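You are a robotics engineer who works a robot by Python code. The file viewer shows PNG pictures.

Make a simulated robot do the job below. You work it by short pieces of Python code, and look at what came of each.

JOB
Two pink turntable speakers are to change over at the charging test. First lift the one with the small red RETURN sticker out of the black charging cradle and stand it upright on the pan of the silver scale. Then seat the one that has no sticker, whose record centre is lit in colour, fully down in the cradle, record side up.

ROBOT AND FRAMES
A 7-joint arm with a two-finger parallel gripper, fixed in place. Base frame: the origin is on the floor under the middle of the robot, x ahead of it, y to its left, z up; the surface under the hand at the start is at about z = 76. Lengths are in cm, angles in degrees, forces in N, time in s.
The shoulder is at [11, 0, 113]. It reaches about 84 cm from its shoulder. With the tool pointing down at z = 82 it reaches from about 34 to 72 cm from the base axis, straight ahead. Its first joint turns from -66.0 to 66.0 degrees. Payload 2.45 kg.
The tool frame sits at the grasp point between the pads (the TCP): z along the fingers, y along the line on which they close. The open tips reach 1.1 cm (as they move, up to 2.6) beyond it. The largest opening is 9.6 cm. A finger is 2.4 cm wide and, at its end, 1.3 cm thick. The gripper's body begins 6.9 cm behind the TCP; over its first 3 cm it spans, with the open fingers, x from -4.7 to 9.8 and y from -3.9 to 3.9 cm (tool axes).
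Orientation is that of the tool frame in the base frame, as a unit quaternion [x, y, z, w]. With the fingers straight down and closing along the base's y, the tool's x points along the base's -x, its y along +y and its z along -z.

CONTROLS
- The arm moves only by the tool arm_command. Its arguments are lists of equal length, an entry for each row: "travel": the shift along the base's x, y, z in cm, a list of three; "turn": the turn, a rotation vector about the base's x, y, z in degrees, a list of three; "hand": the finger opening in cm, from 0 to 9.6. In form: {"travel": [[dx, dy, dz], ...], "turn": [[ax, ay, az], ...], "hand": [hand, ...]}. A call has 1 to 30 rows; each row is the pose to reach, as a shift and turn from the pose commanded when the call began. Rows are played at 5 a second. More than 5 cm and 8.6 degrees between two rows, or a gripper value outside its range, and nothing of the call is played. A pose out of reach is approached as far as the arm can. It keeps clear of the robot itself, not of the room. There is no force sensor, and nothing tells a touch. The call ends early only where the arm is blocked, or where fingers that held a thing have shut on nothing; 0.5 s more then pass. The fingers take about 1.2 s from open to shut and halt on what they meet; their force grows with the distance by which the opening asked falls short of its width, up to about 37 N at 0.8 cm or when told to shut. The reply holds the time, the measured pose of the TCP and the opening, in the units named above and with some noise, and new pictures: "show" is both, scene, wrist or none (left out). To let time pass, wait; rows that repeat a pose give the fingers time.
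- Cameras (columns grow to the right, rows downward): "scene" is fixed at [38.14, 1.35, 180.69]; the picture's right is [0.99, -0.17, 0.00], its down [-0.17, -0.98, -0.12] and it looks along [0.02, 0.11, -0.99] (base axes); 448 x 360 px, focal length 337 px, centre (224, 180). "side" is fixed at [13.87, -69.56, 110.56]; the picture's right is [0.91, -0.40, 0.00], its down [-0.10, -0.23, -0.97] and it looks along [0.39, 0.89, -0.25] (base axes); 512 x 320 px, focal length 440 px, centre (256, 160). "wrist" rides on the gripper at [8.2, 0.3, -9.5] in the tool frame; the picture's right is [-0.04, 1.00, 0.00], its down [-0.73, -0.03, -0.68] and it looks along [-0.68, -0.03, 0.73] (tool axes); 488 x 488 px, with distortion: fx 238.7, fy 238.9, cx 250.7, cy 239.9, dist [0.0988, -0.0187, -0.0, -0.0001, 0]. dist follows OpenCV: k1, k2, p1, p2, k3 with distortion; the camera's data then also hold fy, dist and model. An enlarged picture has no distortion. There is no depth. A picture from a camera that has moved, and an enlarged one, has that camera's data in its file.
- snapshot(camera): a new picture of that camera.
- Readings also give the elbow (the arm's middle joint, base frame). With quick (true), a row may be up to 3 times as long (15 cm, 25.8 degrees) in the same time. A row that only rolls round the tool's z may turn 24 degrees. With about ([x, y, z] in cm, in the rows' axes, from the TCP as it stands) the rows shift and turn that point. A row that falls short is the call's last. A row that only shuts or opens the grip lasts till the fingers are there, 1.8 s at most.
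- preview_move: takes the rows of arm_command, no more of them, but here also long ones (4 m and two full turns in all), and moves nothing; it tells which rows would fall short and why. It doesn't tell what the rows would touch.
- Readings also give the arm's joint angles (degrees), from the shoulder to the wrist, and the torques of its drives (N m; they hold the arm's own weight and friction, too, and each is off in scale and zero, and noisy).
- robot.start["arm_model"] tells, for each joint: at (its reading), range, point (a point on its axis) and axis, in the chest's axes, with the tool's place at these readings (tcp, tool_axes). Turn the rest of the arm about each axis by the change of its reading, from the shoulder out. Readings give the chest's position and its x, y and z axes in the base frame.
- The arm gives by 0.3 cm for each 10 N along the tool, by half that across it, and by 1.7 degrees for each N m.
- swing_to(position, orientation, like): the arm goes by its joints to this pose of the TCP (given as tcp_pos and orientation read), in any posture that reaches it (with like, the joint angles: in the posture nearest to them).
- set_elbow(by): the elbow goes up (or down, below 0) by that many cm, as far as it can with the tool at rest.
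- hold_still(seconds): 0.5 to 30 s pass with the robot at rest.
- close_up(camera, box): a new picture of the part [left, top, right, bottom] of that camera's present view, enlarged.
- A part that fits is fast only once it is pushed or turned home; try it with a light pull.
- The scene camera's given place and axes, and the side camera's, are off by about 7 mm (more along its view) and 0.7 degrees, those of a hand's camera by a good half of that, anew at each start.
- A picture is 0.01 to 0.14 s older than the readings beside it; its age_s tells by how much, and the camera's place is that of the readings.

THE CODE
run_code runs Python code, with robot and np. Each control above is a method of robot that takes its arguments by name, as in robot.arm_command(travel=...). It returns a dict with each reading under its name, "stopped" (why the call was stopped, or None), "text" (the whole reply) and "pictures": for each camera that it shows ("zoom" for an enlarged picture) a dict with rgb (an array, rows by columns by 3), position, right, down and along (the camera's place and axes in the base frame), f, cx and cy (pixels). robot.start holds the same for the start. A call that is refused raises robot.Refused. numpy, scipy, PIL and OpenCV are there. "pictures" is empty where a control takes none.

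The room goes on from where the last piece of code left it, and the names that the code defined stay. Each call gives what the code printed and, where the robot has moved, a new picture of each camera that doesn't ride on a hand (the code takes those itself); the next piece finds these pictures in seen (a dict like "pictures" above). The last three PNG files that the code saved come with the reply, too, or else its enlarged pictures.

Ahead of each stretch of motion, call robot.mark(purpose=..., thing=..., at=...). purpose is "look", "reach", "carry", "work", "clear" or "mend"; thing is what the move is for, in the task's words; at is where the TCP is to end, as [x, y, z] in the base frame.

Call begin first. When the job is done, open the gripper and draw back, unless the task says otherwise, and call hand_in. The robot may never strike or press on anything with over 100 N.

Request:
begin()

```text
The code runs in /workdir/runs/start0.
time_s: 0.0
tcp_pos: [47.39, 9.74, 104.28]
orientation: [0.0, 1.0, 0.001, 0.001]
finger_gap: 9.6
joint angles: [-16.0, 18.7, -1.1, 110.6, 0.4, 50.6, 14.7]
joint torques: [-0.36, -6.99, -1.21, -4.24, -0.12, 0.01, 0.02]
elbow: [23.38, 3.48, 142.43]
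chest position: [10.87, -0.06, 112.93]
chest axes: [[1.0, -0.0002, 0.0], [0.0002, 1.0, 0.0], [0.0, 0.0, 1.0]]
at 0 s; pictures: scene, side
```

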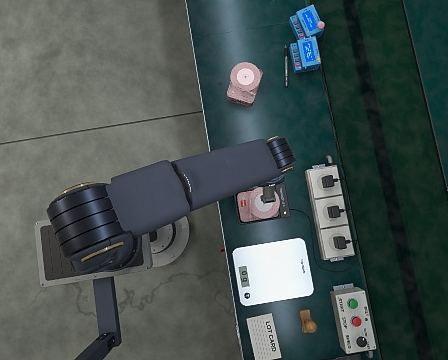

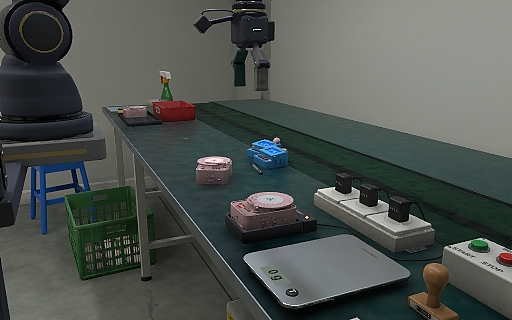

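```python
from PIL import Image
import cv2, json
print(robot.start.keys())
print(robot.start['arm_model'])
def save(p,name):
    Image.fromarray(np.asarray(p['rgb']).astype(np.uint8)).save(name)
def info(p): return {k:v for k,v in p.items() if k!='rgb'}
z1=robot.close_up(camera='scene',box=[220,165,310,240])['pictures']['zoom']
z2=robot.close_up(camera='side',box=[210,175,330,255])['pictures']['zoom']
w0=robot.snapshot(camera='wrist')['pictures']['wrist']
for p,n in((z1,'z1'),(z2,'z2'),(w0,'w0')):
    save(p,n+'.png');print(info(p),p['rgb'].shape)
```

```text
dict_keys(['stopped', 'text', 'time_s', 'tcp_pos', 'orientation', 'finger_gap', 'joint angles', 'joint torques', 'elbow', 'chest position', 'chest axes', 'pictures', 'arm_model'])
{'at': [-16.03, 18.69, -1.09, 110.64, 0.45, 50.59, 14.73], 'range': [[-64.0, 64.0], [-84.0, 118.0], [-147.0, 147.0], [2.0, 147.0], [-164.0, 164.0], [-115.0, 115.0], [-172.0, 172.0]], 'point': [[0.0, 0.0, -11.6], [0.0, 0.0, 0.0], [2.98, 0.86, 9.16], [12.48, 3.53, 29.65], [21.3, 5.87, 25.76], [36.44, 9.84, 12.94], [36.45, 9.85, 6.44]], 'axis': [[0.0, 0.0, -1.0], [-0.2761, 0.9611, 0.0], [0.3081, 0.0885, 0.9472], [-0.2588, 0.9659, -0.0061], [0.7482, 0.1964, -0.6338], [-0.254, 0.9672, 0.0], [0.0013, 0.0003, -1.0]], 'slides': [False, False, False, False, False, False, False], 'tcp': [36.47, 9.85, -8.72], 'tool_axes': [[-1.0, 0.0004, -0.0013], [0.0004, 1.0, 0.0003], [0.0013, 0.0003, -1.0]]}
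{'position': array([ 38.14,   1.35, 180.69]), 'right': array([ 0.9859, -0.1675,  0.    ]), 'down': array([-0.1664, -0.9793, -0.1157]), 'along': array([ 0.0194,  0.1141, -0.9933]), 'f': 1617.7, 'cx': 27.2, 'cy': 72.0, 'age_s': 0.1} (360, 448, 3)
{'position': array([ 13.87, -69.56, 110.56]), 'right': array([ 0.9144, -0.4048,  0.    ]), 'down': array([-0.1003, -0.2265, -0.9688]), 'along': array([ 0.3922,  0.8859, -0.2477]), 'f': 1758.4, 'cx': 200.0, 'cy': -60.0, 'age_s': 0.103} (320, 512, 3)
{'position': array([ 39.21,  10.1 , 113.76]), 'right': array([ 3.980e-02,  9.992e-01, -2.000e-04]), 'down': array([ 0.7328, -0.0291,  0.6797]), 'along': array([ 0.6792, -0.0272, -0.7335]), 'f': 238.7, 'cx': 250.7, 'cy': 239.9, 'fy': 238.9, 'dist': array([ 0.0988, -0.0187, -0.    , -0.0001,  0.    ]), 'model': 'radial', 'age_s': 0.13} (488, 488, 3)
at 0 s; pictures: z1.png, z2.png, w0.png
```

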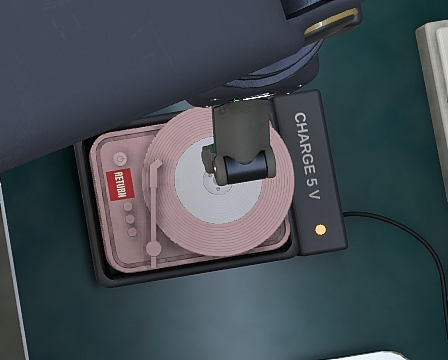

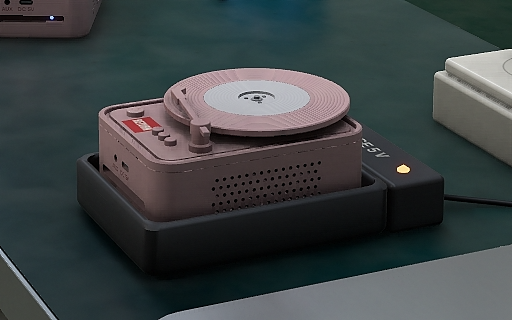

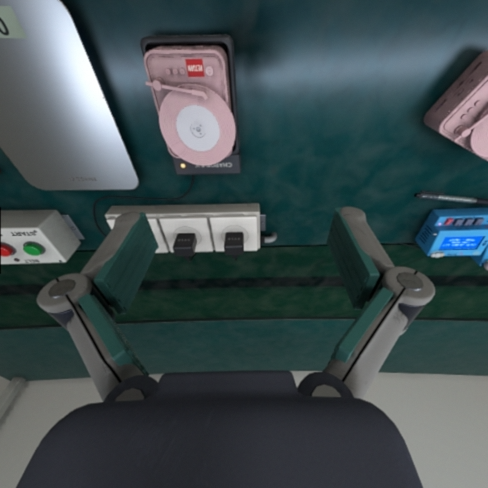

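```python
z3=robot.close_up(camera='scene',box=[205,50,285,115])['pictures']['zoom']
z4=robot.close_up(camera='side',box=[170,140,256,194])['pictures']['zoom']
z5=robot.close_up(camera='wrist',box=[110,20,270,180])['pictures']['zoom']
for p,n in((z3,'z3'),(z4,'z4'),(z5,'z5')):
    Image.fromarray(p['rgb']).resize((p['rgb'].shape[1]*2,p['rgb'].shape[0]*2),Image.LANCZOS).save(n+'.png');print(info(p),p['rgb'].shape)
```

```text
{'position': array([ 38.14,   1.35, 180.69]), 'right': array([ 0.9859, -0.1675,  0.    ]), 'down': array([-0.1664, -0.9793, -0.1157]), 'along': array([ 0.0194,  0.1141, -0.9933]), 'f': 1866.6, 'cx': 107.7, 'cy': 720.0, 'age_s': 0.1} (360, 448, 3)
{'position': array([ 13.87, -69.56, 110.56]), 'right': array([ 0.9144, -0.4048,  0.    ]), 'down': array([-0.1003, -0.2265, -0.9688]), 'along': array([ 0.3922,  0.8859, -0.2477]), 'f': 2605.0, 'cx': 510.8, 'cy': 118.5, 'age_s': 0.103} (320, 512, 3)
{'position': array([ 39.21,  10.1 , 113.76]), 'right': array([ 3.980e-02,  9.992e-01, -2.000e-04]), 'down': array([ 0.7328, -0.0291,  0.6797]), 'along': array([ 0.6792, -0.0272, -0.7335]), 'f': 751.1, 'cx': 427.5, 'cy': 659.7, 'age_s': 0.13} (488, 488, 3)
at 0 s; pictures: z3.png, z4.png, z5.png
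```

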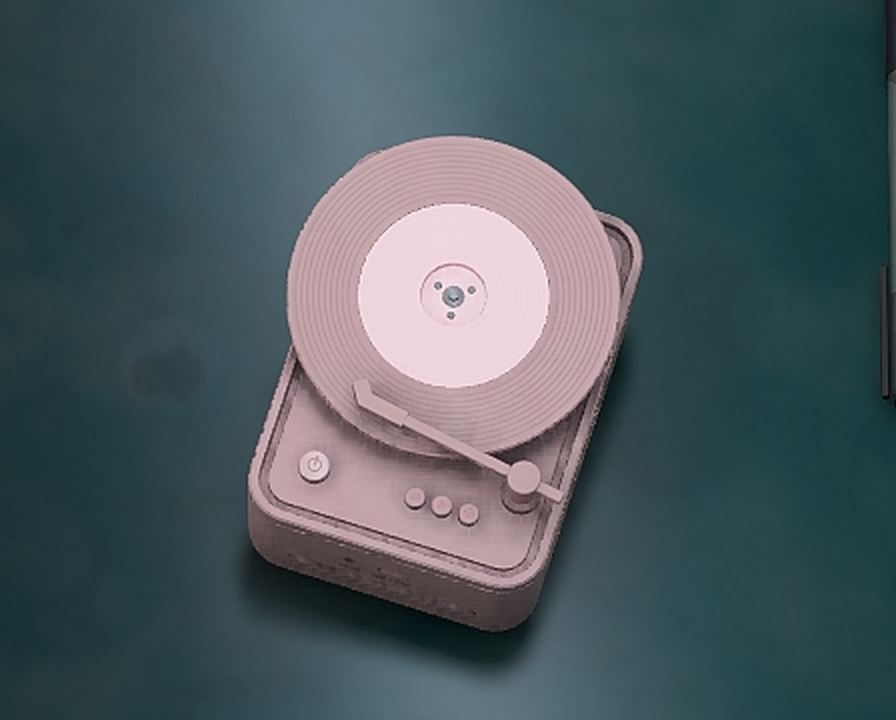

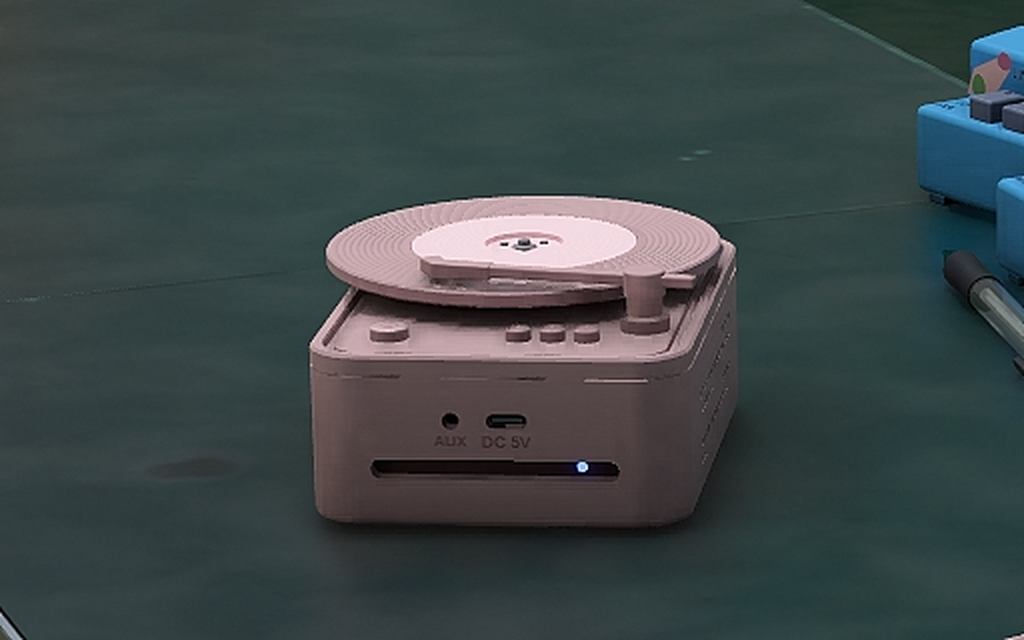

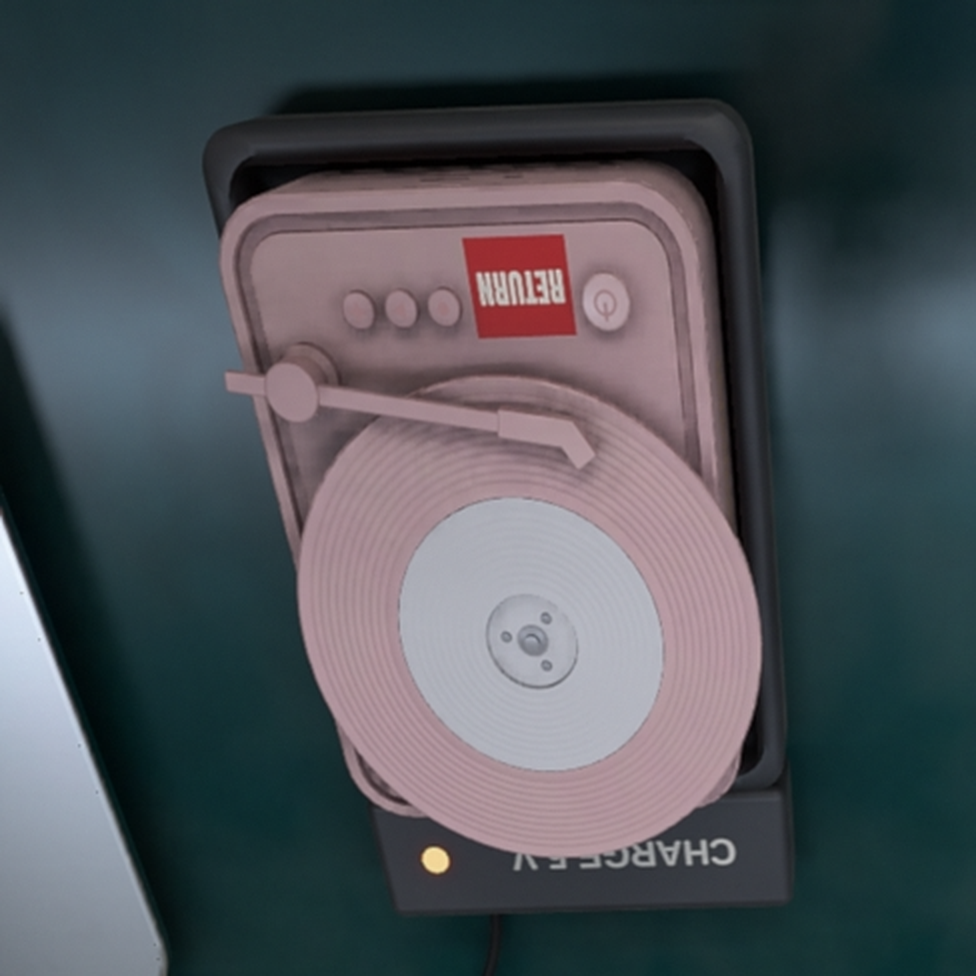

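```python
def ray(p,u,v):
    if p.get('dist') is not None:
        K=np.array([[p['f'],0,p['cx']],[0,p['fy'],p['cy']],[0,0,1]])
        x,y=cv2.undistortPoints(np.array([[[u,v]]],float),K,np.array(p['dist'],float))[0,0]
    else:
        x,y=(u-p['cx'])/p['f'],(v-p['cy'])/p['f']
    d=np.array(p['along'])+x*np.array(p['right'])+y*np.array(p['down'])
    return np.array(p['position'],float),d/np.linalg.norm(d)
def onz(p,u,v,z):
    o,d=ray(p,u,v);return o+d*(z-o[2])/d[2]
def tri(*obs):
    A=np.zeros((3,3));b=np.zeros(3);rs=[]
    for p,u,v in obs:
        o,d=ray(p,u,v);M=np.eye(3)-np.outer(d,d);A+=M;b+=M@o;rs.append((M,o))
    X=np.linalg.solve(A,b)
    return X.round(2),[round(float(np.linalg.norm(M@(X-o))),2) for M,o in rs]
def proj(p,X):
    X=np.atleast_2d(X)-np.array(p['position'])
    x=X@np.array(p['right'])/(X@np.array(p['along']));y=X@np.array(p['down'])/(X@np.array(p['along']))
    if p.get('dist') is not None:
        k=p['dist'];r2=x*x+y*y;s=1+k[0]*r2+k[1]*r2*r2
        return np.c_[x*s*p['f']+p['cx'],y*s*p['fy']+p['cy']]
    return np.c_[x*p['f']+p['cx'],y*p['f']+p['cy']]
F={'centre':((218,187),(258,97),(266,320)),'power':((120,158),(135,111),(302.5,151)),'pivot':((153,248),(200,123),(146,196)),'led':((320.5,229.5),(403.5,169),(217.5,429.5))}
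for k,(a,b,c) in F.items():
    print(k,tri((z1,*a),(z2,*b),(z5,*c)),tri((z1,*a),(z2,*b)),tri((z2,*b),(z5,*c)))
G={'centre':((453,296),(524,242)),'power':((314,465),(389,329)),'pivot':((523,477),(644,272))}
for k,(a,b) in G.items():
    print('B',k,tri((z3,a[0]/2,a[1]/2),(z4,b[0]/2,b[1]/2)))
```

```text
centre (array([49.76,  3.52, 81.95]), [0.64, 0.42, 0.45]) (array([49.99,  3.96, 81.71]), [0.42, 0.42]) (array([49.35,  3.2 , 82.07]), [0.18, 0.18])
power (array([44.23,  6.01, 81.25]), [0.8, 0.38, 0.68]) (array([44.51,  6.71, 80.85]), [0.36, 0.36]) (array([43.82,  5.45, 81.39]), [0.18, 0.18])
pivot (array([45.17,  0.31, 82.48]), [0.77, 0.39, 0.64]) (array([45.46,  0.95, 82.04]), [0.35, 0.35]) (array([44.76, -0.21, 82.56]), [0.18, 0.18])
led (array([55.91, -0.3 , 78.71]), [0.84, 0.52, 0.69]) (array([56.28,  0.37, 78.24]), [0.45, 0.45]) (array([55.33, -0.8 , 78.9 ]), [0.27, 0.27])
B centre (array([51.73, 43.9 , 80.01]), [0.43, 0.43])
B power (array([47.12, 39.91, 79.38]), [0.39, 0.39])
B pivot (array([52.66, 38.16, 80.56]), [0.42, 0.42])
at 0 s; pictures: none, as the robot has not moved
```

```python
def zoom(cam,box,name=None,s=2):
    p=robot.close_up(camera=cam,box=box)['pictures']['zoom']
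    if name: Image.fromarray(p['rgb']).resize((p['rgb'].shape[1]*s,p['rgb'].shape[0]*s),Image.LANCZOS).save(name+'.png')
    return p
g1=zoom('side',[170,5,330,105],'g1')
g2=zoom('wrist',[30,180,190,340],'g2')
g3=zoom('wrist',[290,175,450,335],'g3')
```

```text
at 0 s; pictures: g1.png, g2.png, g3.png
```

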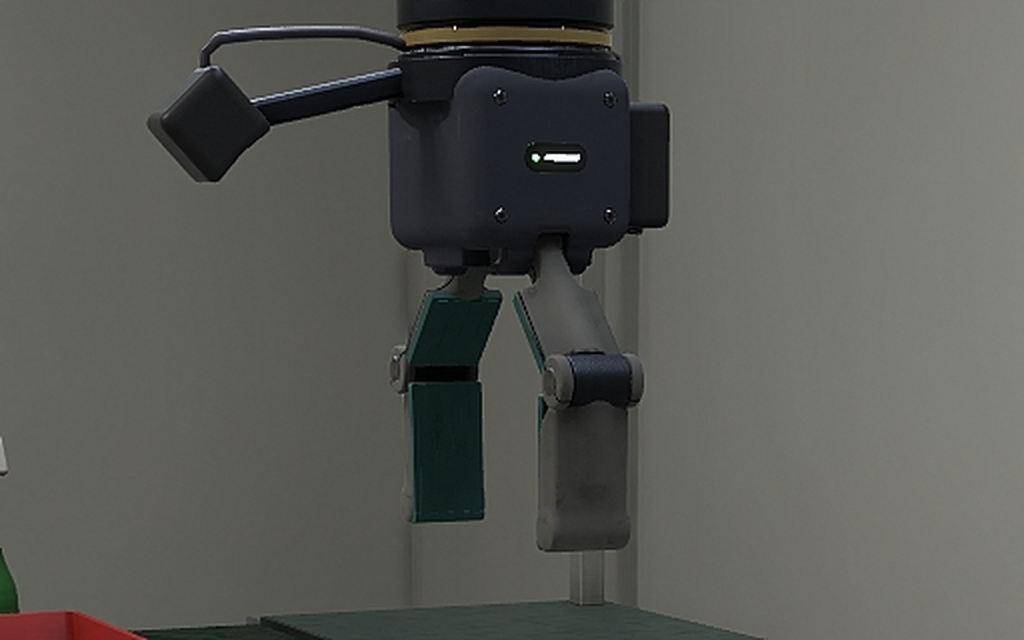

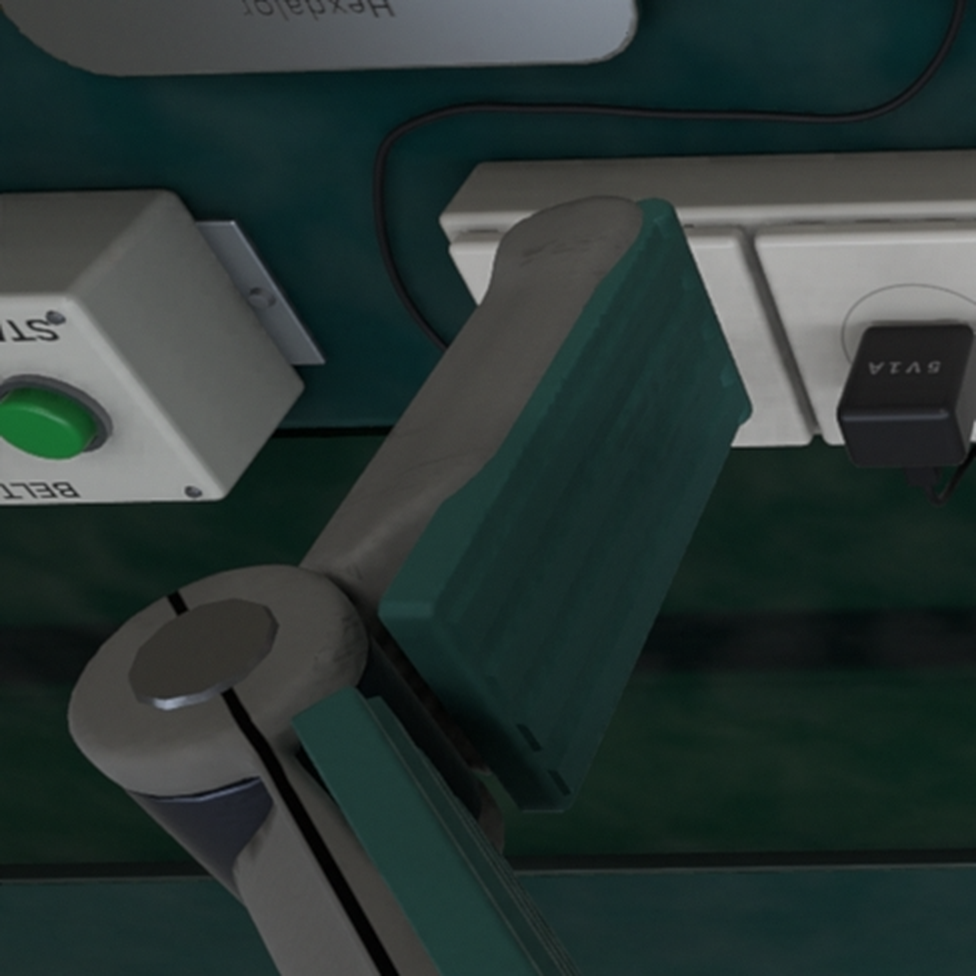

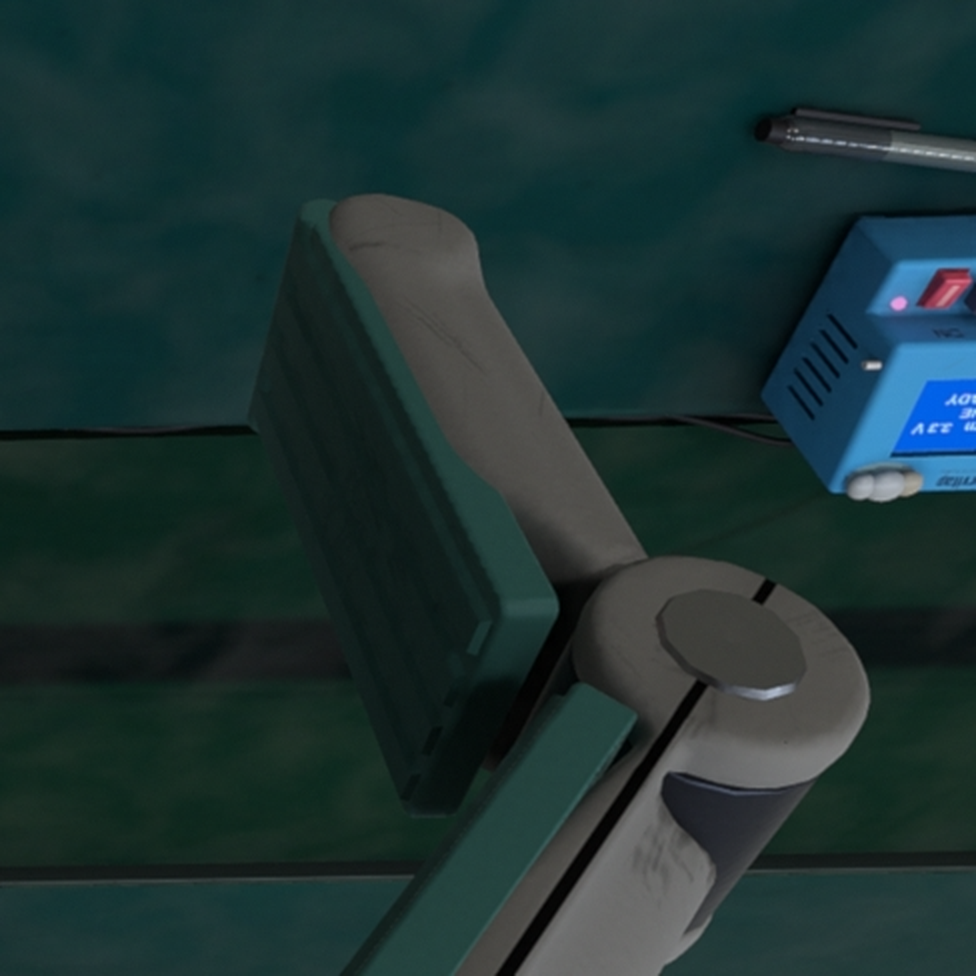

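```python
T0=np.array(robot.start['tcp_pos'])
tips=np.array([[sx*1.2,sy*4.8,-1.1] for sy in(-1,1) for sx in(-1,1)])+T0
for p in(g1,g2,g3,z1): print((proj(p,tips)*2).round(0))
h1=zoom('scene',[295,150,385,265],'h1')
h2=zoom('side',[305,160,445,255],'h2')
h3=zoom('wrist',[140,150,290,300],'h3')
```

```text
[[529. 539.]
 [605. 536.]
 [408. 513.]
 [479. 511.]]
[[ 745.  141.]
 [ 820.  350.]
 [1882.  103.]
 [1827.  320.]]
[[-786.  172.]
 [-711.  380.]
 [ 346.  134.]
 [ 291.  350.]]
[[360. 316.]
 [459. 299.]
 [290. -74.]
 [387. -90.]]
at 0 s; pictures: h1.png, h2.png, h3.png
```

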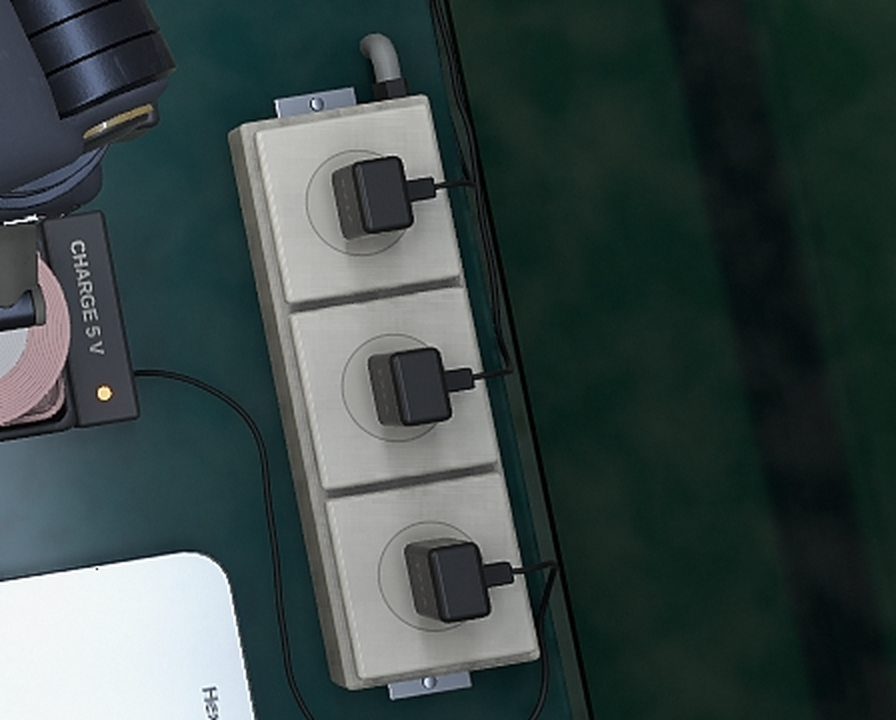

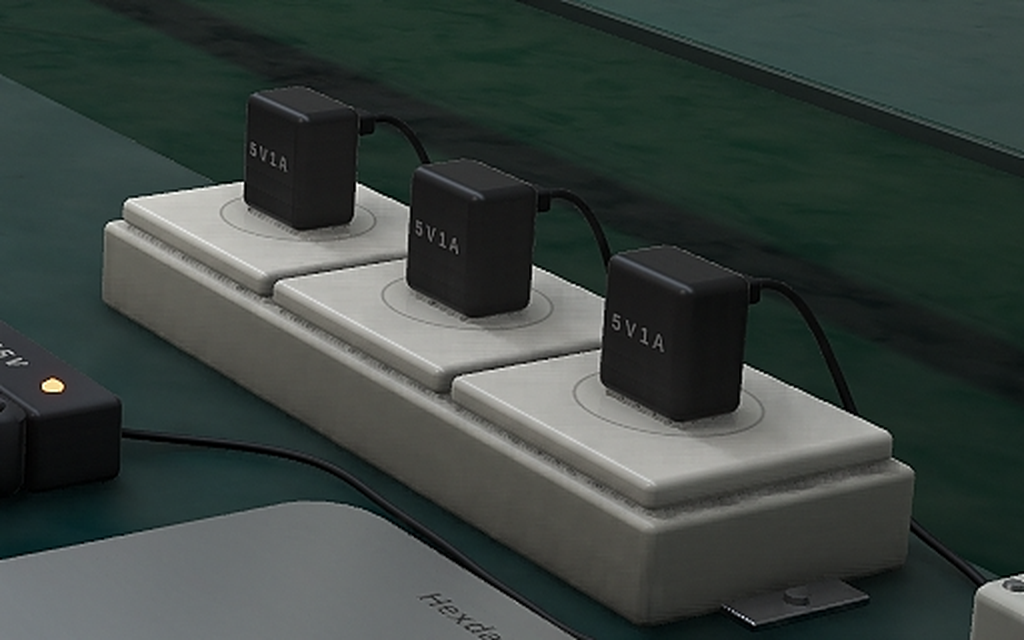

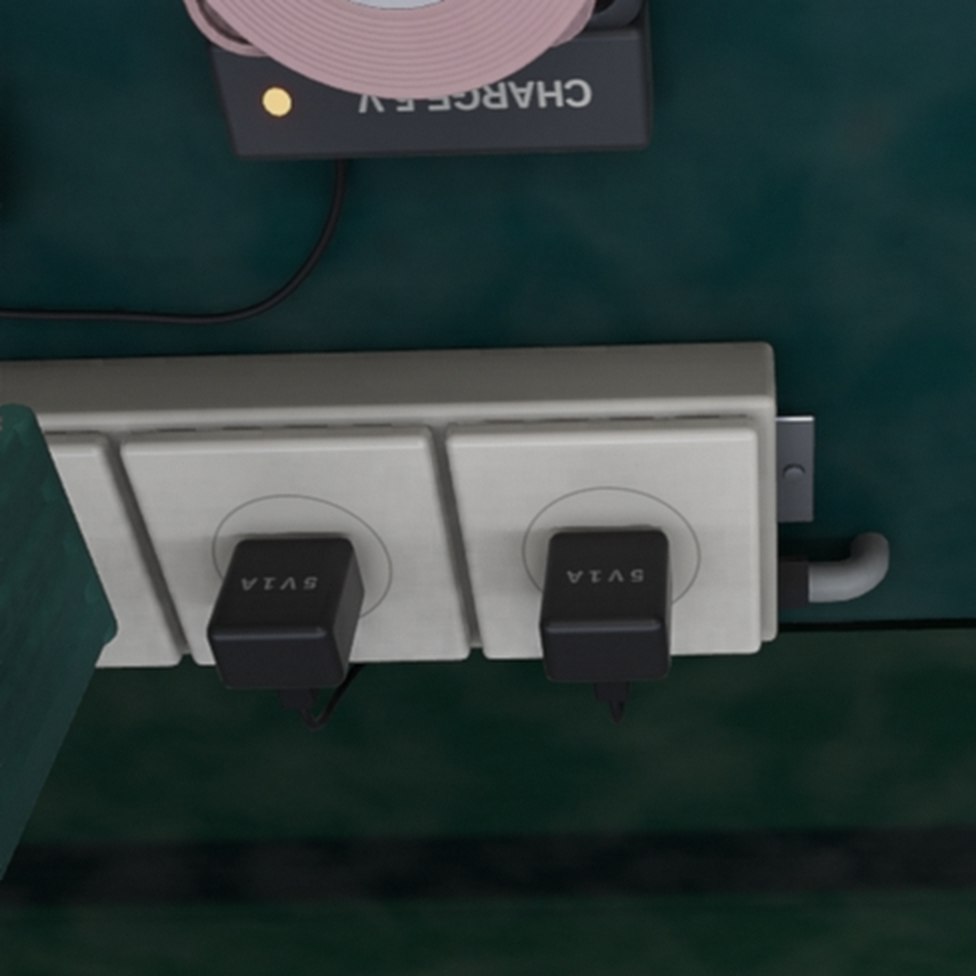

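```python
k1=zoom('scene',[225,230,385,358],'k1')
k2=zoom('side',[235,190,512,320],'k2')
k3=zoom('wrist',[0,0,280,280],'k3')
```

```text
at 0 s; pictures: k1.png, k2.png, k3.png
```

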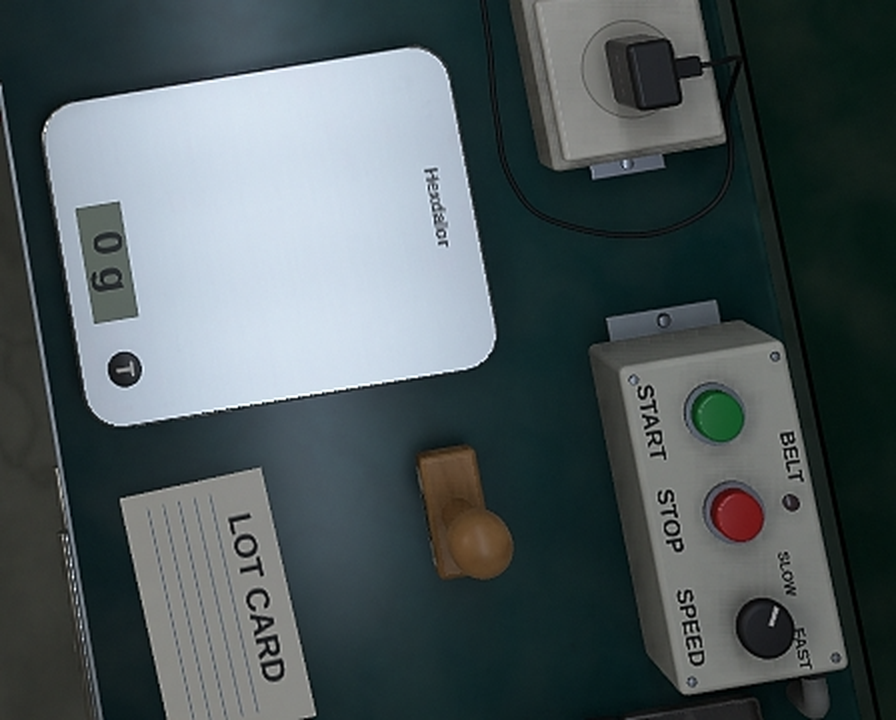

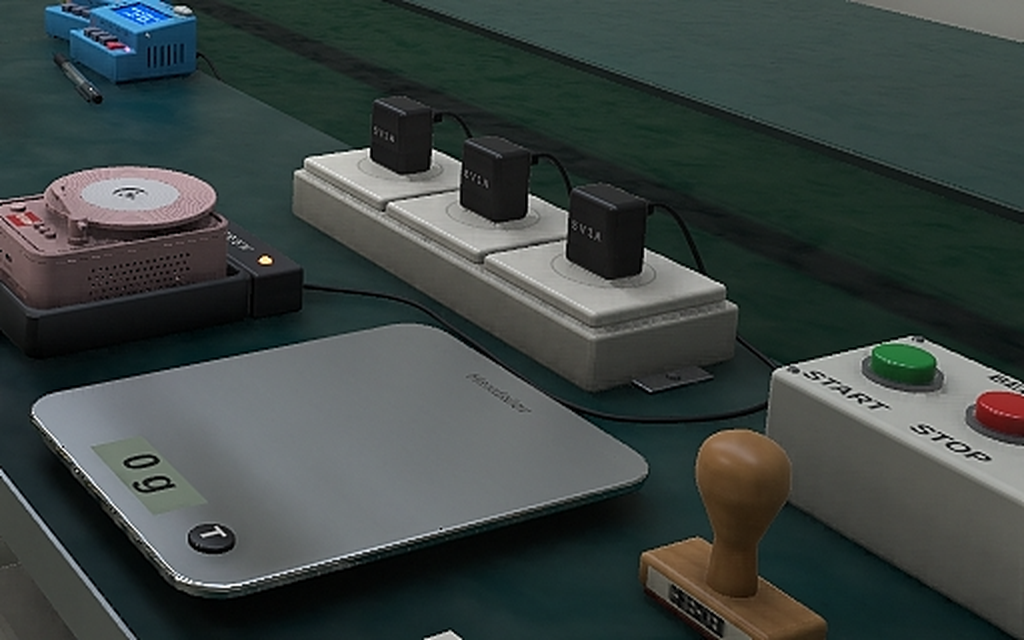

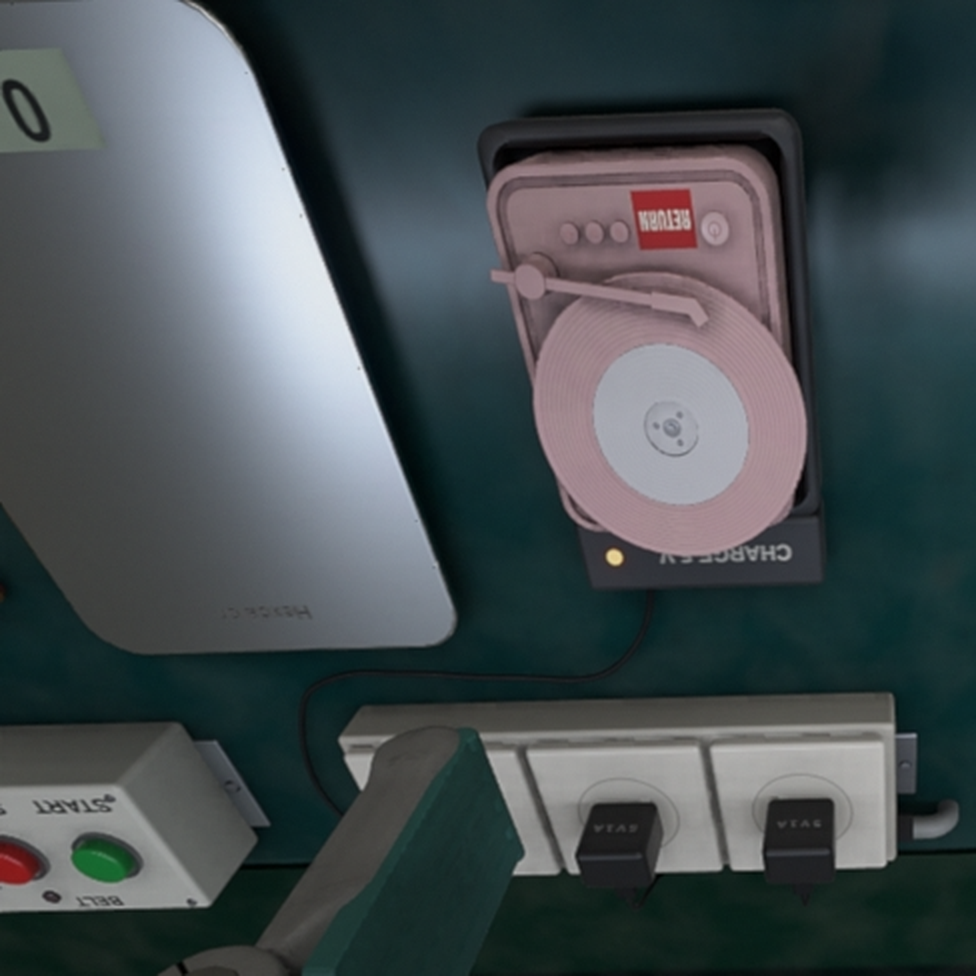

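```python
m1=zoom('scene',[260,25,340,95],'m1')
m2=zoom('side',[230,128,316,182],'m2')
m3=zoom('wrist',[368,40,488,170],'m3')
```

```text
at 0 s; pictures: m1.png, m2.png, m3.png
```

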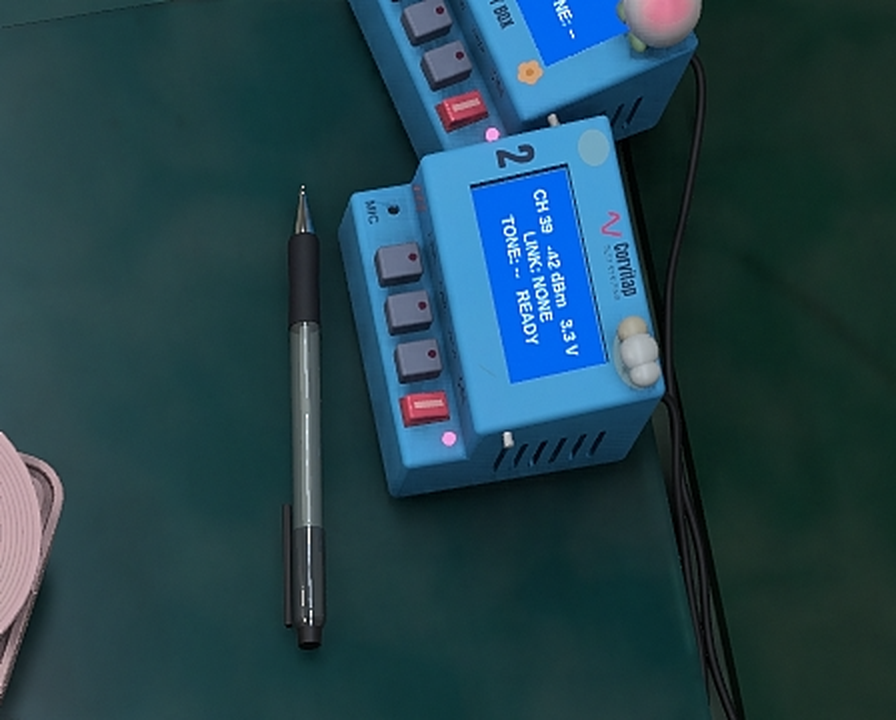

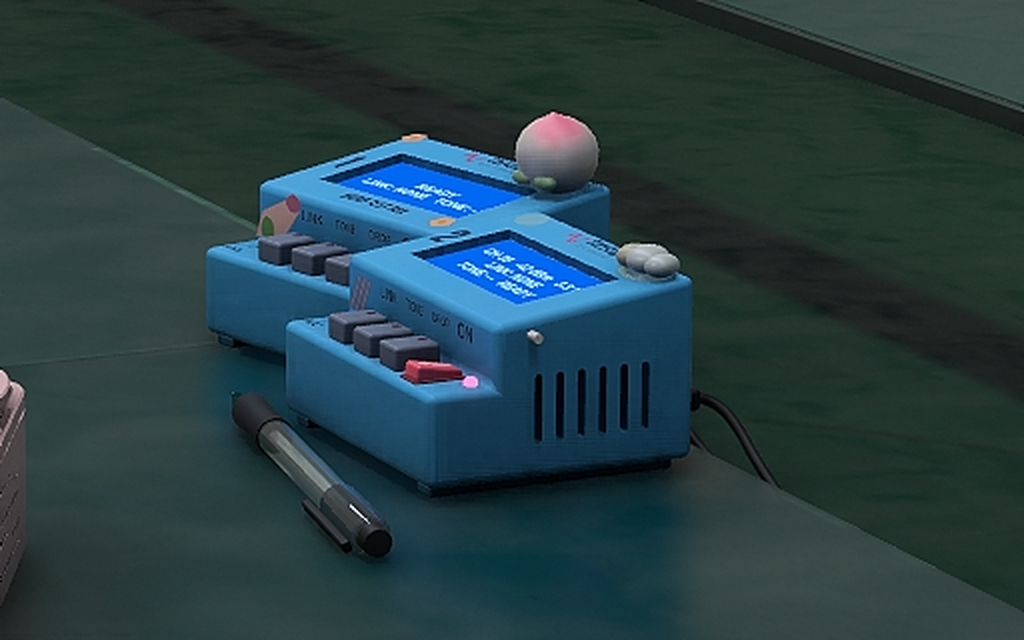

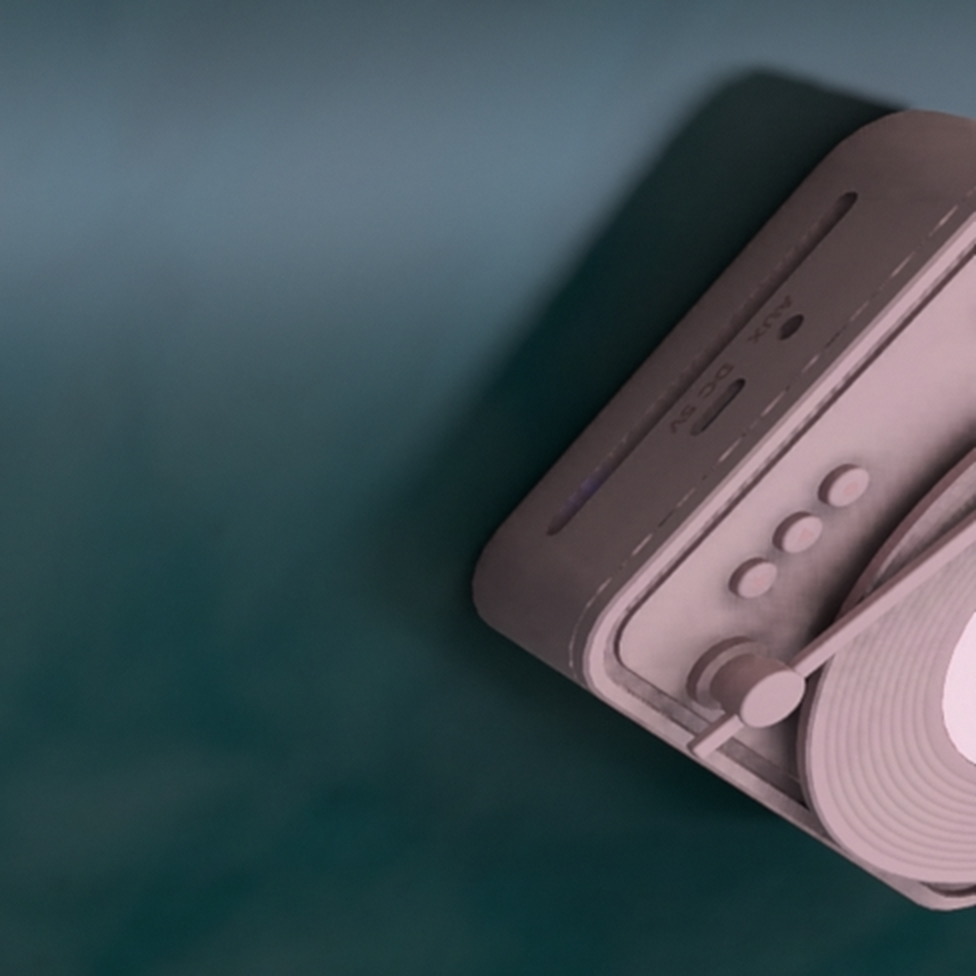

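```python
from scipy.spatial.transform import Rotation as Ro
from scipy.optimize import least_squares
def camof(p):
    pos=np.array(p['position'])
    if np.allclose(pos,[38.14,1.35,180.69],atol=.05): return 0
    if np.allclose(pos,[13.87,-69.56,110.56],atol=.05): return 1
    return 2
def corr(p,c=None):
    c=CC if c is None else c
    v=c[camof(p)];R=np.c_[p['right'],p['down'],p['along']]
    R2=R@Ro.from_rotvec(np.radians(v[3:])).as_matrix()
    q=dict(p);q['position']=np.array(p['position'])+R@v[:3];q['right'],q['down'],q['along']=R2.T
    return q
# pixel coords in doubled pictures
L={
'Ac':[(z1,436,374),(z2,516,194),(z5,532,640)],
'Apow':[(z1,240,316),(z2,270,220),(z5,605,302)],
'Apiv':[(z1,306,496),(z2,400,246),(z5,292,392)],
'led':[(z1,641,459),(z2,807,338),(z5,435,859),(h1,105,393),(h2,53,385),(h3,277,101)],
's1':[(h1,317,103),(h3,794,472)],
's2':[(h1,430,682),(h2,796,594)],
'c1':[(h1,384,194),(h2,302,101),(h3,605,654)],
'c2':[(h1,423,385),(h2,473,176),(h3,277,659)],
'c3':[(h1,461,581),(h2,677,268)],
'bf':[(k1,664,320),(g2,261,297)],
'b1':[(k1,633,379),(k2,795,369),(g2,56,318)],
'b2':[(k1,775,356),(k2,918,339),(g2,194,492)],
'T':[(k1,125,370),(k2,211,535)],
'd1':[(k1,120,202),(k2,140,438),(k3,104,149)],
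'd2':[(k1,76,208),(k2,92,446),(k3,57,48)],
'Bc':[(z3,453,296),(z4,524,242)],
'Bpow':[(z3,314,465),(z4,389,329)],
'Bpiv':[(z3,523,477),(z4,644,272),(m3,773,697)],
'Bb1':[(z3,415,497),(z4,518,330),(m3,848,486)],
'Bb3':[(z3,469,514),(z4,587,330),(m3,757,579)],
'bl':[(m1,449,438),(m2,470,382),(g3,898,303)],
'pen':[(m1,310,645),(m2,377,543),(g3,762,130)],
'hub':[(g2,204,652),(g1,551,381),(z1,432,342)],
't0':[(g2,668,200),(z1,406,298)],'t1':[(g2,752,412)],
't2':[(g3,302,203),(g1,414,521)],'t3':[(g3,247,424),(g1,484,519)],
}
KN={'t%d'%i:(tips[i],np.array([.08,.1,.08])) for i in range(4)}
def BA():
    names=list(L)
    X0=[KN[n][0] if n in KN else tri(*[(p,u/2,v/2) for p,u,v in L[n]])[0] for n in names]
    sig=np.array([[.5,.5,.8,.45,.45,.45]]*2+[[.3,.3,.4,.28,.28,.28]])
    def f(x,rep=False):
        c=x[:18].reshape(3,6);X=x[18:].reshape(-1,3);r=[(c/sig).ravel()];cache={}
        for n,P in zip(names,X):
            e=[]
            for p,u,v in L[n]:
                if id(p) not in cache: cache[id(p)]=corr(p,c)
                q=cache[id(p)]
                d=(P-q['position'])@q['along']
                ee=(proj(q,P)[0]-[u/2,v/2])*d/p['f'];e.append(ee.round(2).tolist());r.append(ee/0.05)
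            if n in KN: r.append((P-KN[n][0])/KN[n][1])
            if rep: print(n,P.round(2),e)
        return np.concatenate(r)
    s=least_squares(f,np.r_[np.zeros(18),np.ravel(X0)],loss='soft_l1',f_scale=2)
    f(s.x,True);print(s.x[:18].reshape(3,6).round(2))
    return s.x[:18].reshape(3,6),dict(zip(names,s.x[18:].reshape(-1,3)))
CC,LM=BA()
```

```text
Ac [49.09  3.59 82.04] [[0.01, -0.23], [-0.02, 0.03], [-0.23, 0.02]]
Apow [43.61  6.04 81.41] [[0.01, 0.03], [-0.0, -0.01], [0.03, -0.01]]
Apiv [44.59  0.43 82.45] [[0.03, 0.01], [-0.01, -0.0], [0.01, -0.02]]
led [55.2  -0.18 78.68] [[0.01, -0.01], [-0.01, -0.0], [0.0, 0.02], [-0.02, 0.0], [-0.01, 0.02], [-0.01, 0.02]]
s1 [68.43 11.94 76.43] [[0.0, 0.01], [0.01, 0.0]]
s2 [ 68.28 -16.19  76.52] [[-0.02, -0.01], [0.02, -0.01]]
c1 [68.37  6.65 83.92] [[0.0, -0.01], [0.01, -0.01], [-0.01, -0.02]]
c2 [68.37 -2.06 83.86] [[-0.03, -0.0], [0.01, 0.01], [0.0, 0.03]]
c3 [ 68.35 -10.83  83.79] [[-0.02, -0.01], [0.02, -0.01]]
bf [ 68.59 -24.47  76.39] [[-0.0, 0.01], [0.0, 0.0]]
b1 [ 65.   -25.73  81.53] [[0.05, 0.02], [-0.05, 0.02], [-0.0, -0.01]]
b2 [ 72.16 -25.74  81.56] [[0.0, -0.02], [0.01, -0.01], [-0.01, -0.02]]
T [ 40.09 -21.95  78.  ] [[-0.02, -0.0], [0.02, -0.0]]
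d1 [ 41.32 -13.57  77.75] [[-0.0, 0.02], [0.07, -0.02], [0.03, -0.07]]
d2 [ 38.98 -13.51  77.83] [[-0.01, 0.04], [-0.05, -0.01], [0.02, 0.03]]
Bc [50.53 42.05 80.9 ] [[0.01, 0.0], [-0.01, 0.0]]
Bpow [46.05 38.22 80.25] [[0.01, 0.0], [-0.01, 0.0]]
Bpiv [51.47 36.53 81.38] [[0.02, 0.0], [-0.02, -0.0], [-0.0, -0.0]]
Bb1 [48.61 36.86 80.27] [[0.01, -0.0], [-0.01, -0.0], [-0.0, -0.0]]
Bb3 [49.97 36.14 80.3 ] [[0.0, -0.0], [-0.01, -0.0], [-0.01, 0.01]]
bl [67.9  42.92 78.95] [[-0.0, 0.0], [0.01, -0.0], [0.01, -0.01]]
pen [63.18 38.12 76.61] [[-0.01, 0.0], [0.04, -0.01], [0.01, -0.02]]
hub [ 46.07   3.64 107.85] [[0.01, 0.04], [-0.02, 0.03], [-0.01, 0.01]]
t0 [ 46.19   4.89 103.16] [[0.01, 0.02], [-0.02, -0.0]]
t1 [ 48.59   4.9  103.19] [[0.01, -0.0]]
t2 [ 46.19  14.56 103.2 ] [[-0.01, -0.0], [-0.0, 0.01]]
t3 [ 48.62  14.55 103.21] [[0.0, -0.05], [0.02, -0.02]]
[[-0.43 -0.15  1.88 -0.55 -0.33 -0.12]
 [-0.44  0.15 -0.35  0.22  0.16  0.11]
 [ 0.41 -0.54  0.25  0.18  0.34 -0.15]]
at 0 s; pictures: none, as the robot has not moved
```

```python
L['Ac']=L['Ac'][1:]
import io,contextlib
with contextlib.redirect_stdout(io.StringIO()): CC,LM=BA()
print(CC.round(2));print({k:LM[k].round(2) for k in('Ac','Apow','Apiv','Bc','Bpow','Bpiv','led','d1','T')})
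from PIL import ImageDraw
def rect(p,c,z,half=8,s=55,name=None,yaw=0):
    q=corr(p);n=int(2*half*s)
    a=(np.arange(n)+.5)/s-half
    U,V=np.meshgrid(a,-a);cs,sn=np.cos(np.radians(yaw)),np.sin(np.radians(yaw))
    P=np.c_[(c[0]+cs*U-sn*V).ravel(),(c[1]+sn*U+cs*V).ravel(),np.full(n*n,z)]
    uv=(proj(q,P)-.5).reshape(n,n,2).astype(np.float32)
    im=cv2.remap(p['rgb'],uv[...,0],uv[...,1],cv2.INTER_CUBIC)
    im=(255*(im/255.)**.7).astype(np.uint8)
    I=Image.fromarray(im);d=ImageDraw.Draw(I,'RGBA')
    for k in range(-int(half),int(half)+1):
        t=(k+half)*s
        d.line([(t,0),(t,n)],fill=(255,255,0,120 if k==0 else 50));d.line([(0,t),(n,t)],fill=(255,255,0,120 if k==0 else 50))
        d.text((t+2,2),str(k),fill=(255,255,0));d.text((2,t+2),str(-k),fill=(255,255,0))
    if name:I.save(name+'.png')
    return I
rect(z5,(48,3),81.15,name='r1');rect(z1,(48,3),81.15,name='r2');rect(z3,(50,40.5),80.05,name='r3',yaw=62)
```

```text
[[-0.42 -0.18  1.85 -0.58 -0.34 -0.13]
 [-0.44  0.19 -0.41  0.24  0.16  0.1 ]
 [ 0.42 -0.54  0.24  0.18  0.32 -0.16]]
{'Ac': array([49.15,  3.78, 81.96]), 'Apow': array([43.61,  6.02, 81.39]), 'Apiv': array([44.59,  0.41, 82.44]), 'Bc': array([50.51, 42.02, 80.91]), 'Bpow': array([46.04, 38.19, 80.26]), 'Bpiv': array([51.46, 36.5 , 81.39]), 'led': array([55.2 , -0.2 , 78.67]), 'd1': array([ 41.31, -13.6 ,  77.74]), 'T': array([ 40.08, -21.99,  77.99])}
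at 0 s; pictures: r1.png, r2.png, r3.png
```

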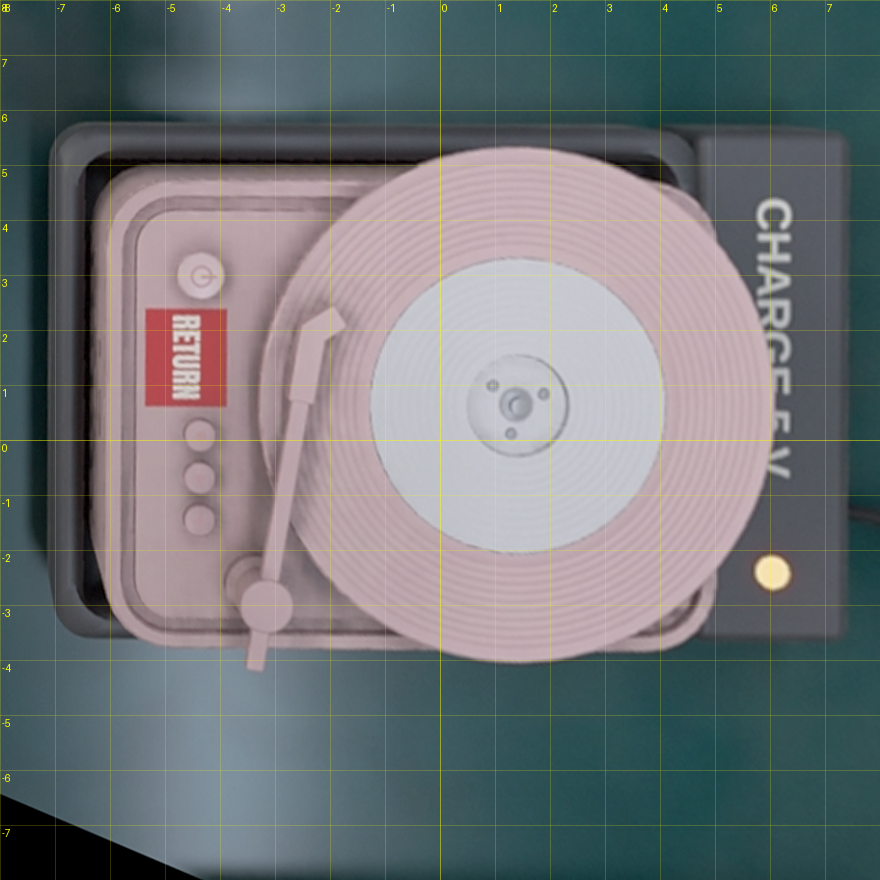

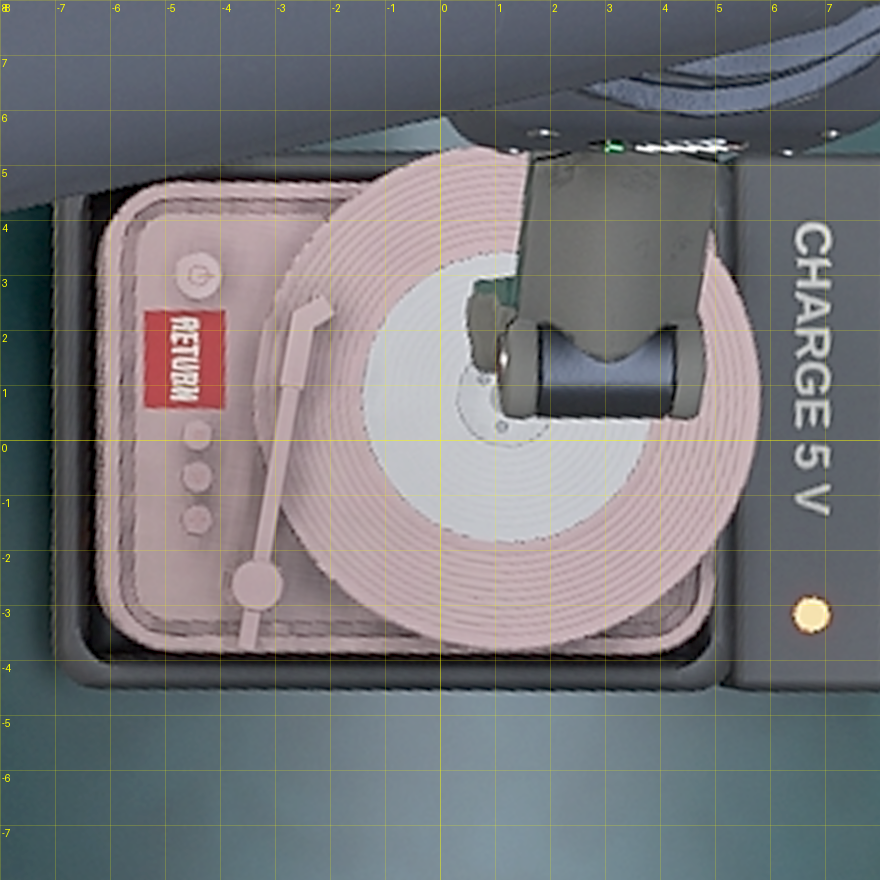

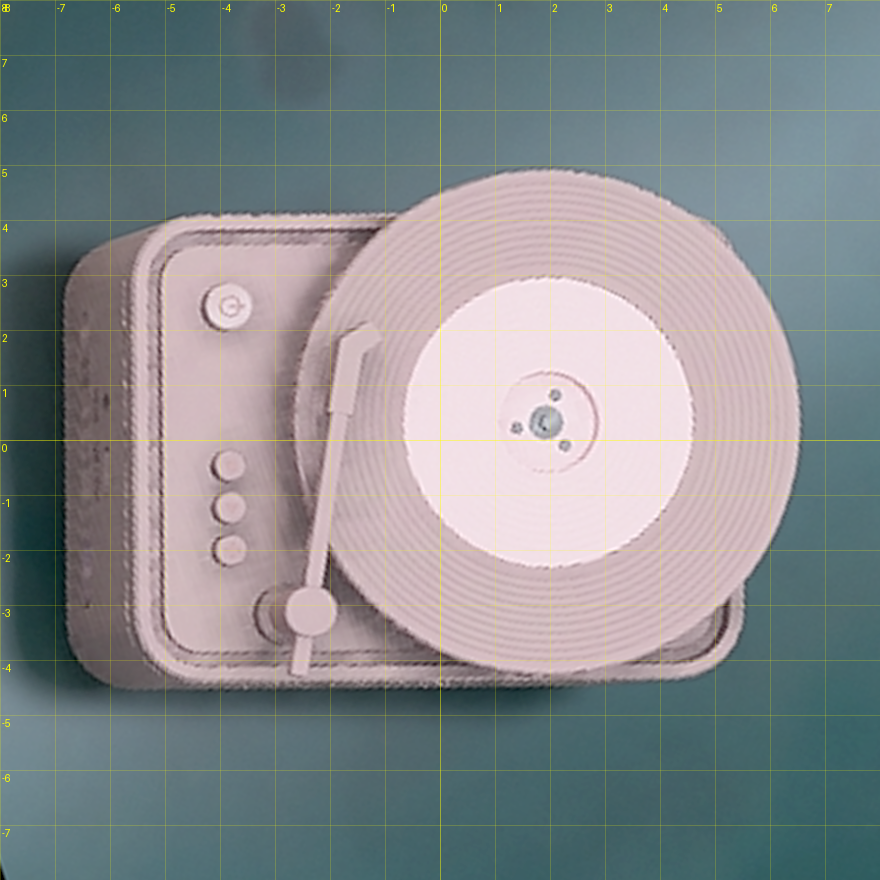

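```python
def rr(c,hx,hy,r,z,yaw=0):
    pts=[]
    for (sx,sy,a0) in((1,1,0),(-1,1,90),(-1,-1,180),(1,-1,270)):
        for a in np.radians(np.linspace(a0,a0+90,8)):
            pts.append([sx*(hx-r)+r*np.cos(a),sy*(hy-r)+r*np.sin(a),0])
    pts.append(pts[0])
    return Ro.from_euler('z',yaw,degrees=True).apply(pts)+[c[0],c[1],z]
def over(p,curves,name,s=2,g=.65):
    im=(255*(p['rgb']/255.)**g).astype(np.uint8)
    I=Image.fromarray(im).resize((im.shape[1]*s,im.shape[0]*s),Image.LANCZOS);d=ImageDraw.Draw(I);q=corr(p)
    cols=['yellow','cyan','lime','red','orange','magenta','white']
    for i,c in enumerate(curves): d.line([tuple(x) for x in proj(q,c)*s],fill=cols[i%7])
    I.save(name+'.png')
over(z2,[rr((47.45,3.45),5.55,4.25,1.2,81.15),rr((47.45,3.45),6.5,5.15,1,78.6),rr((47.45,3.45),6.5,5.15,1,76.1)],'o1')
over(z4,[rr((50.1,40.41),5.55,4.25,1.2,80.05,62.3),rr((50.1,40.41),5.55,4.25,1.2,76.1,62.3)],'o2')
rect(k1,(48,-16),77.75,half=13,s=34,name='o3')
rs=[robot.snapshot(camera='side') for i in range(6)]
print(rs[0].keys());print([r.get('tcp_pos') for r in rs],[r.get('orientation') for r in rs],[r.get('time_s') for r in rs])
```

```text
dict_keys(['stopped', 'text', 'taken', 'pictures'])
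[None, None, None, None, None, None] [None, None, None, None, None, None] [None, None, None, None, None, None]
at 0 s; pictures: o1.png, o2.png, o3.png
```

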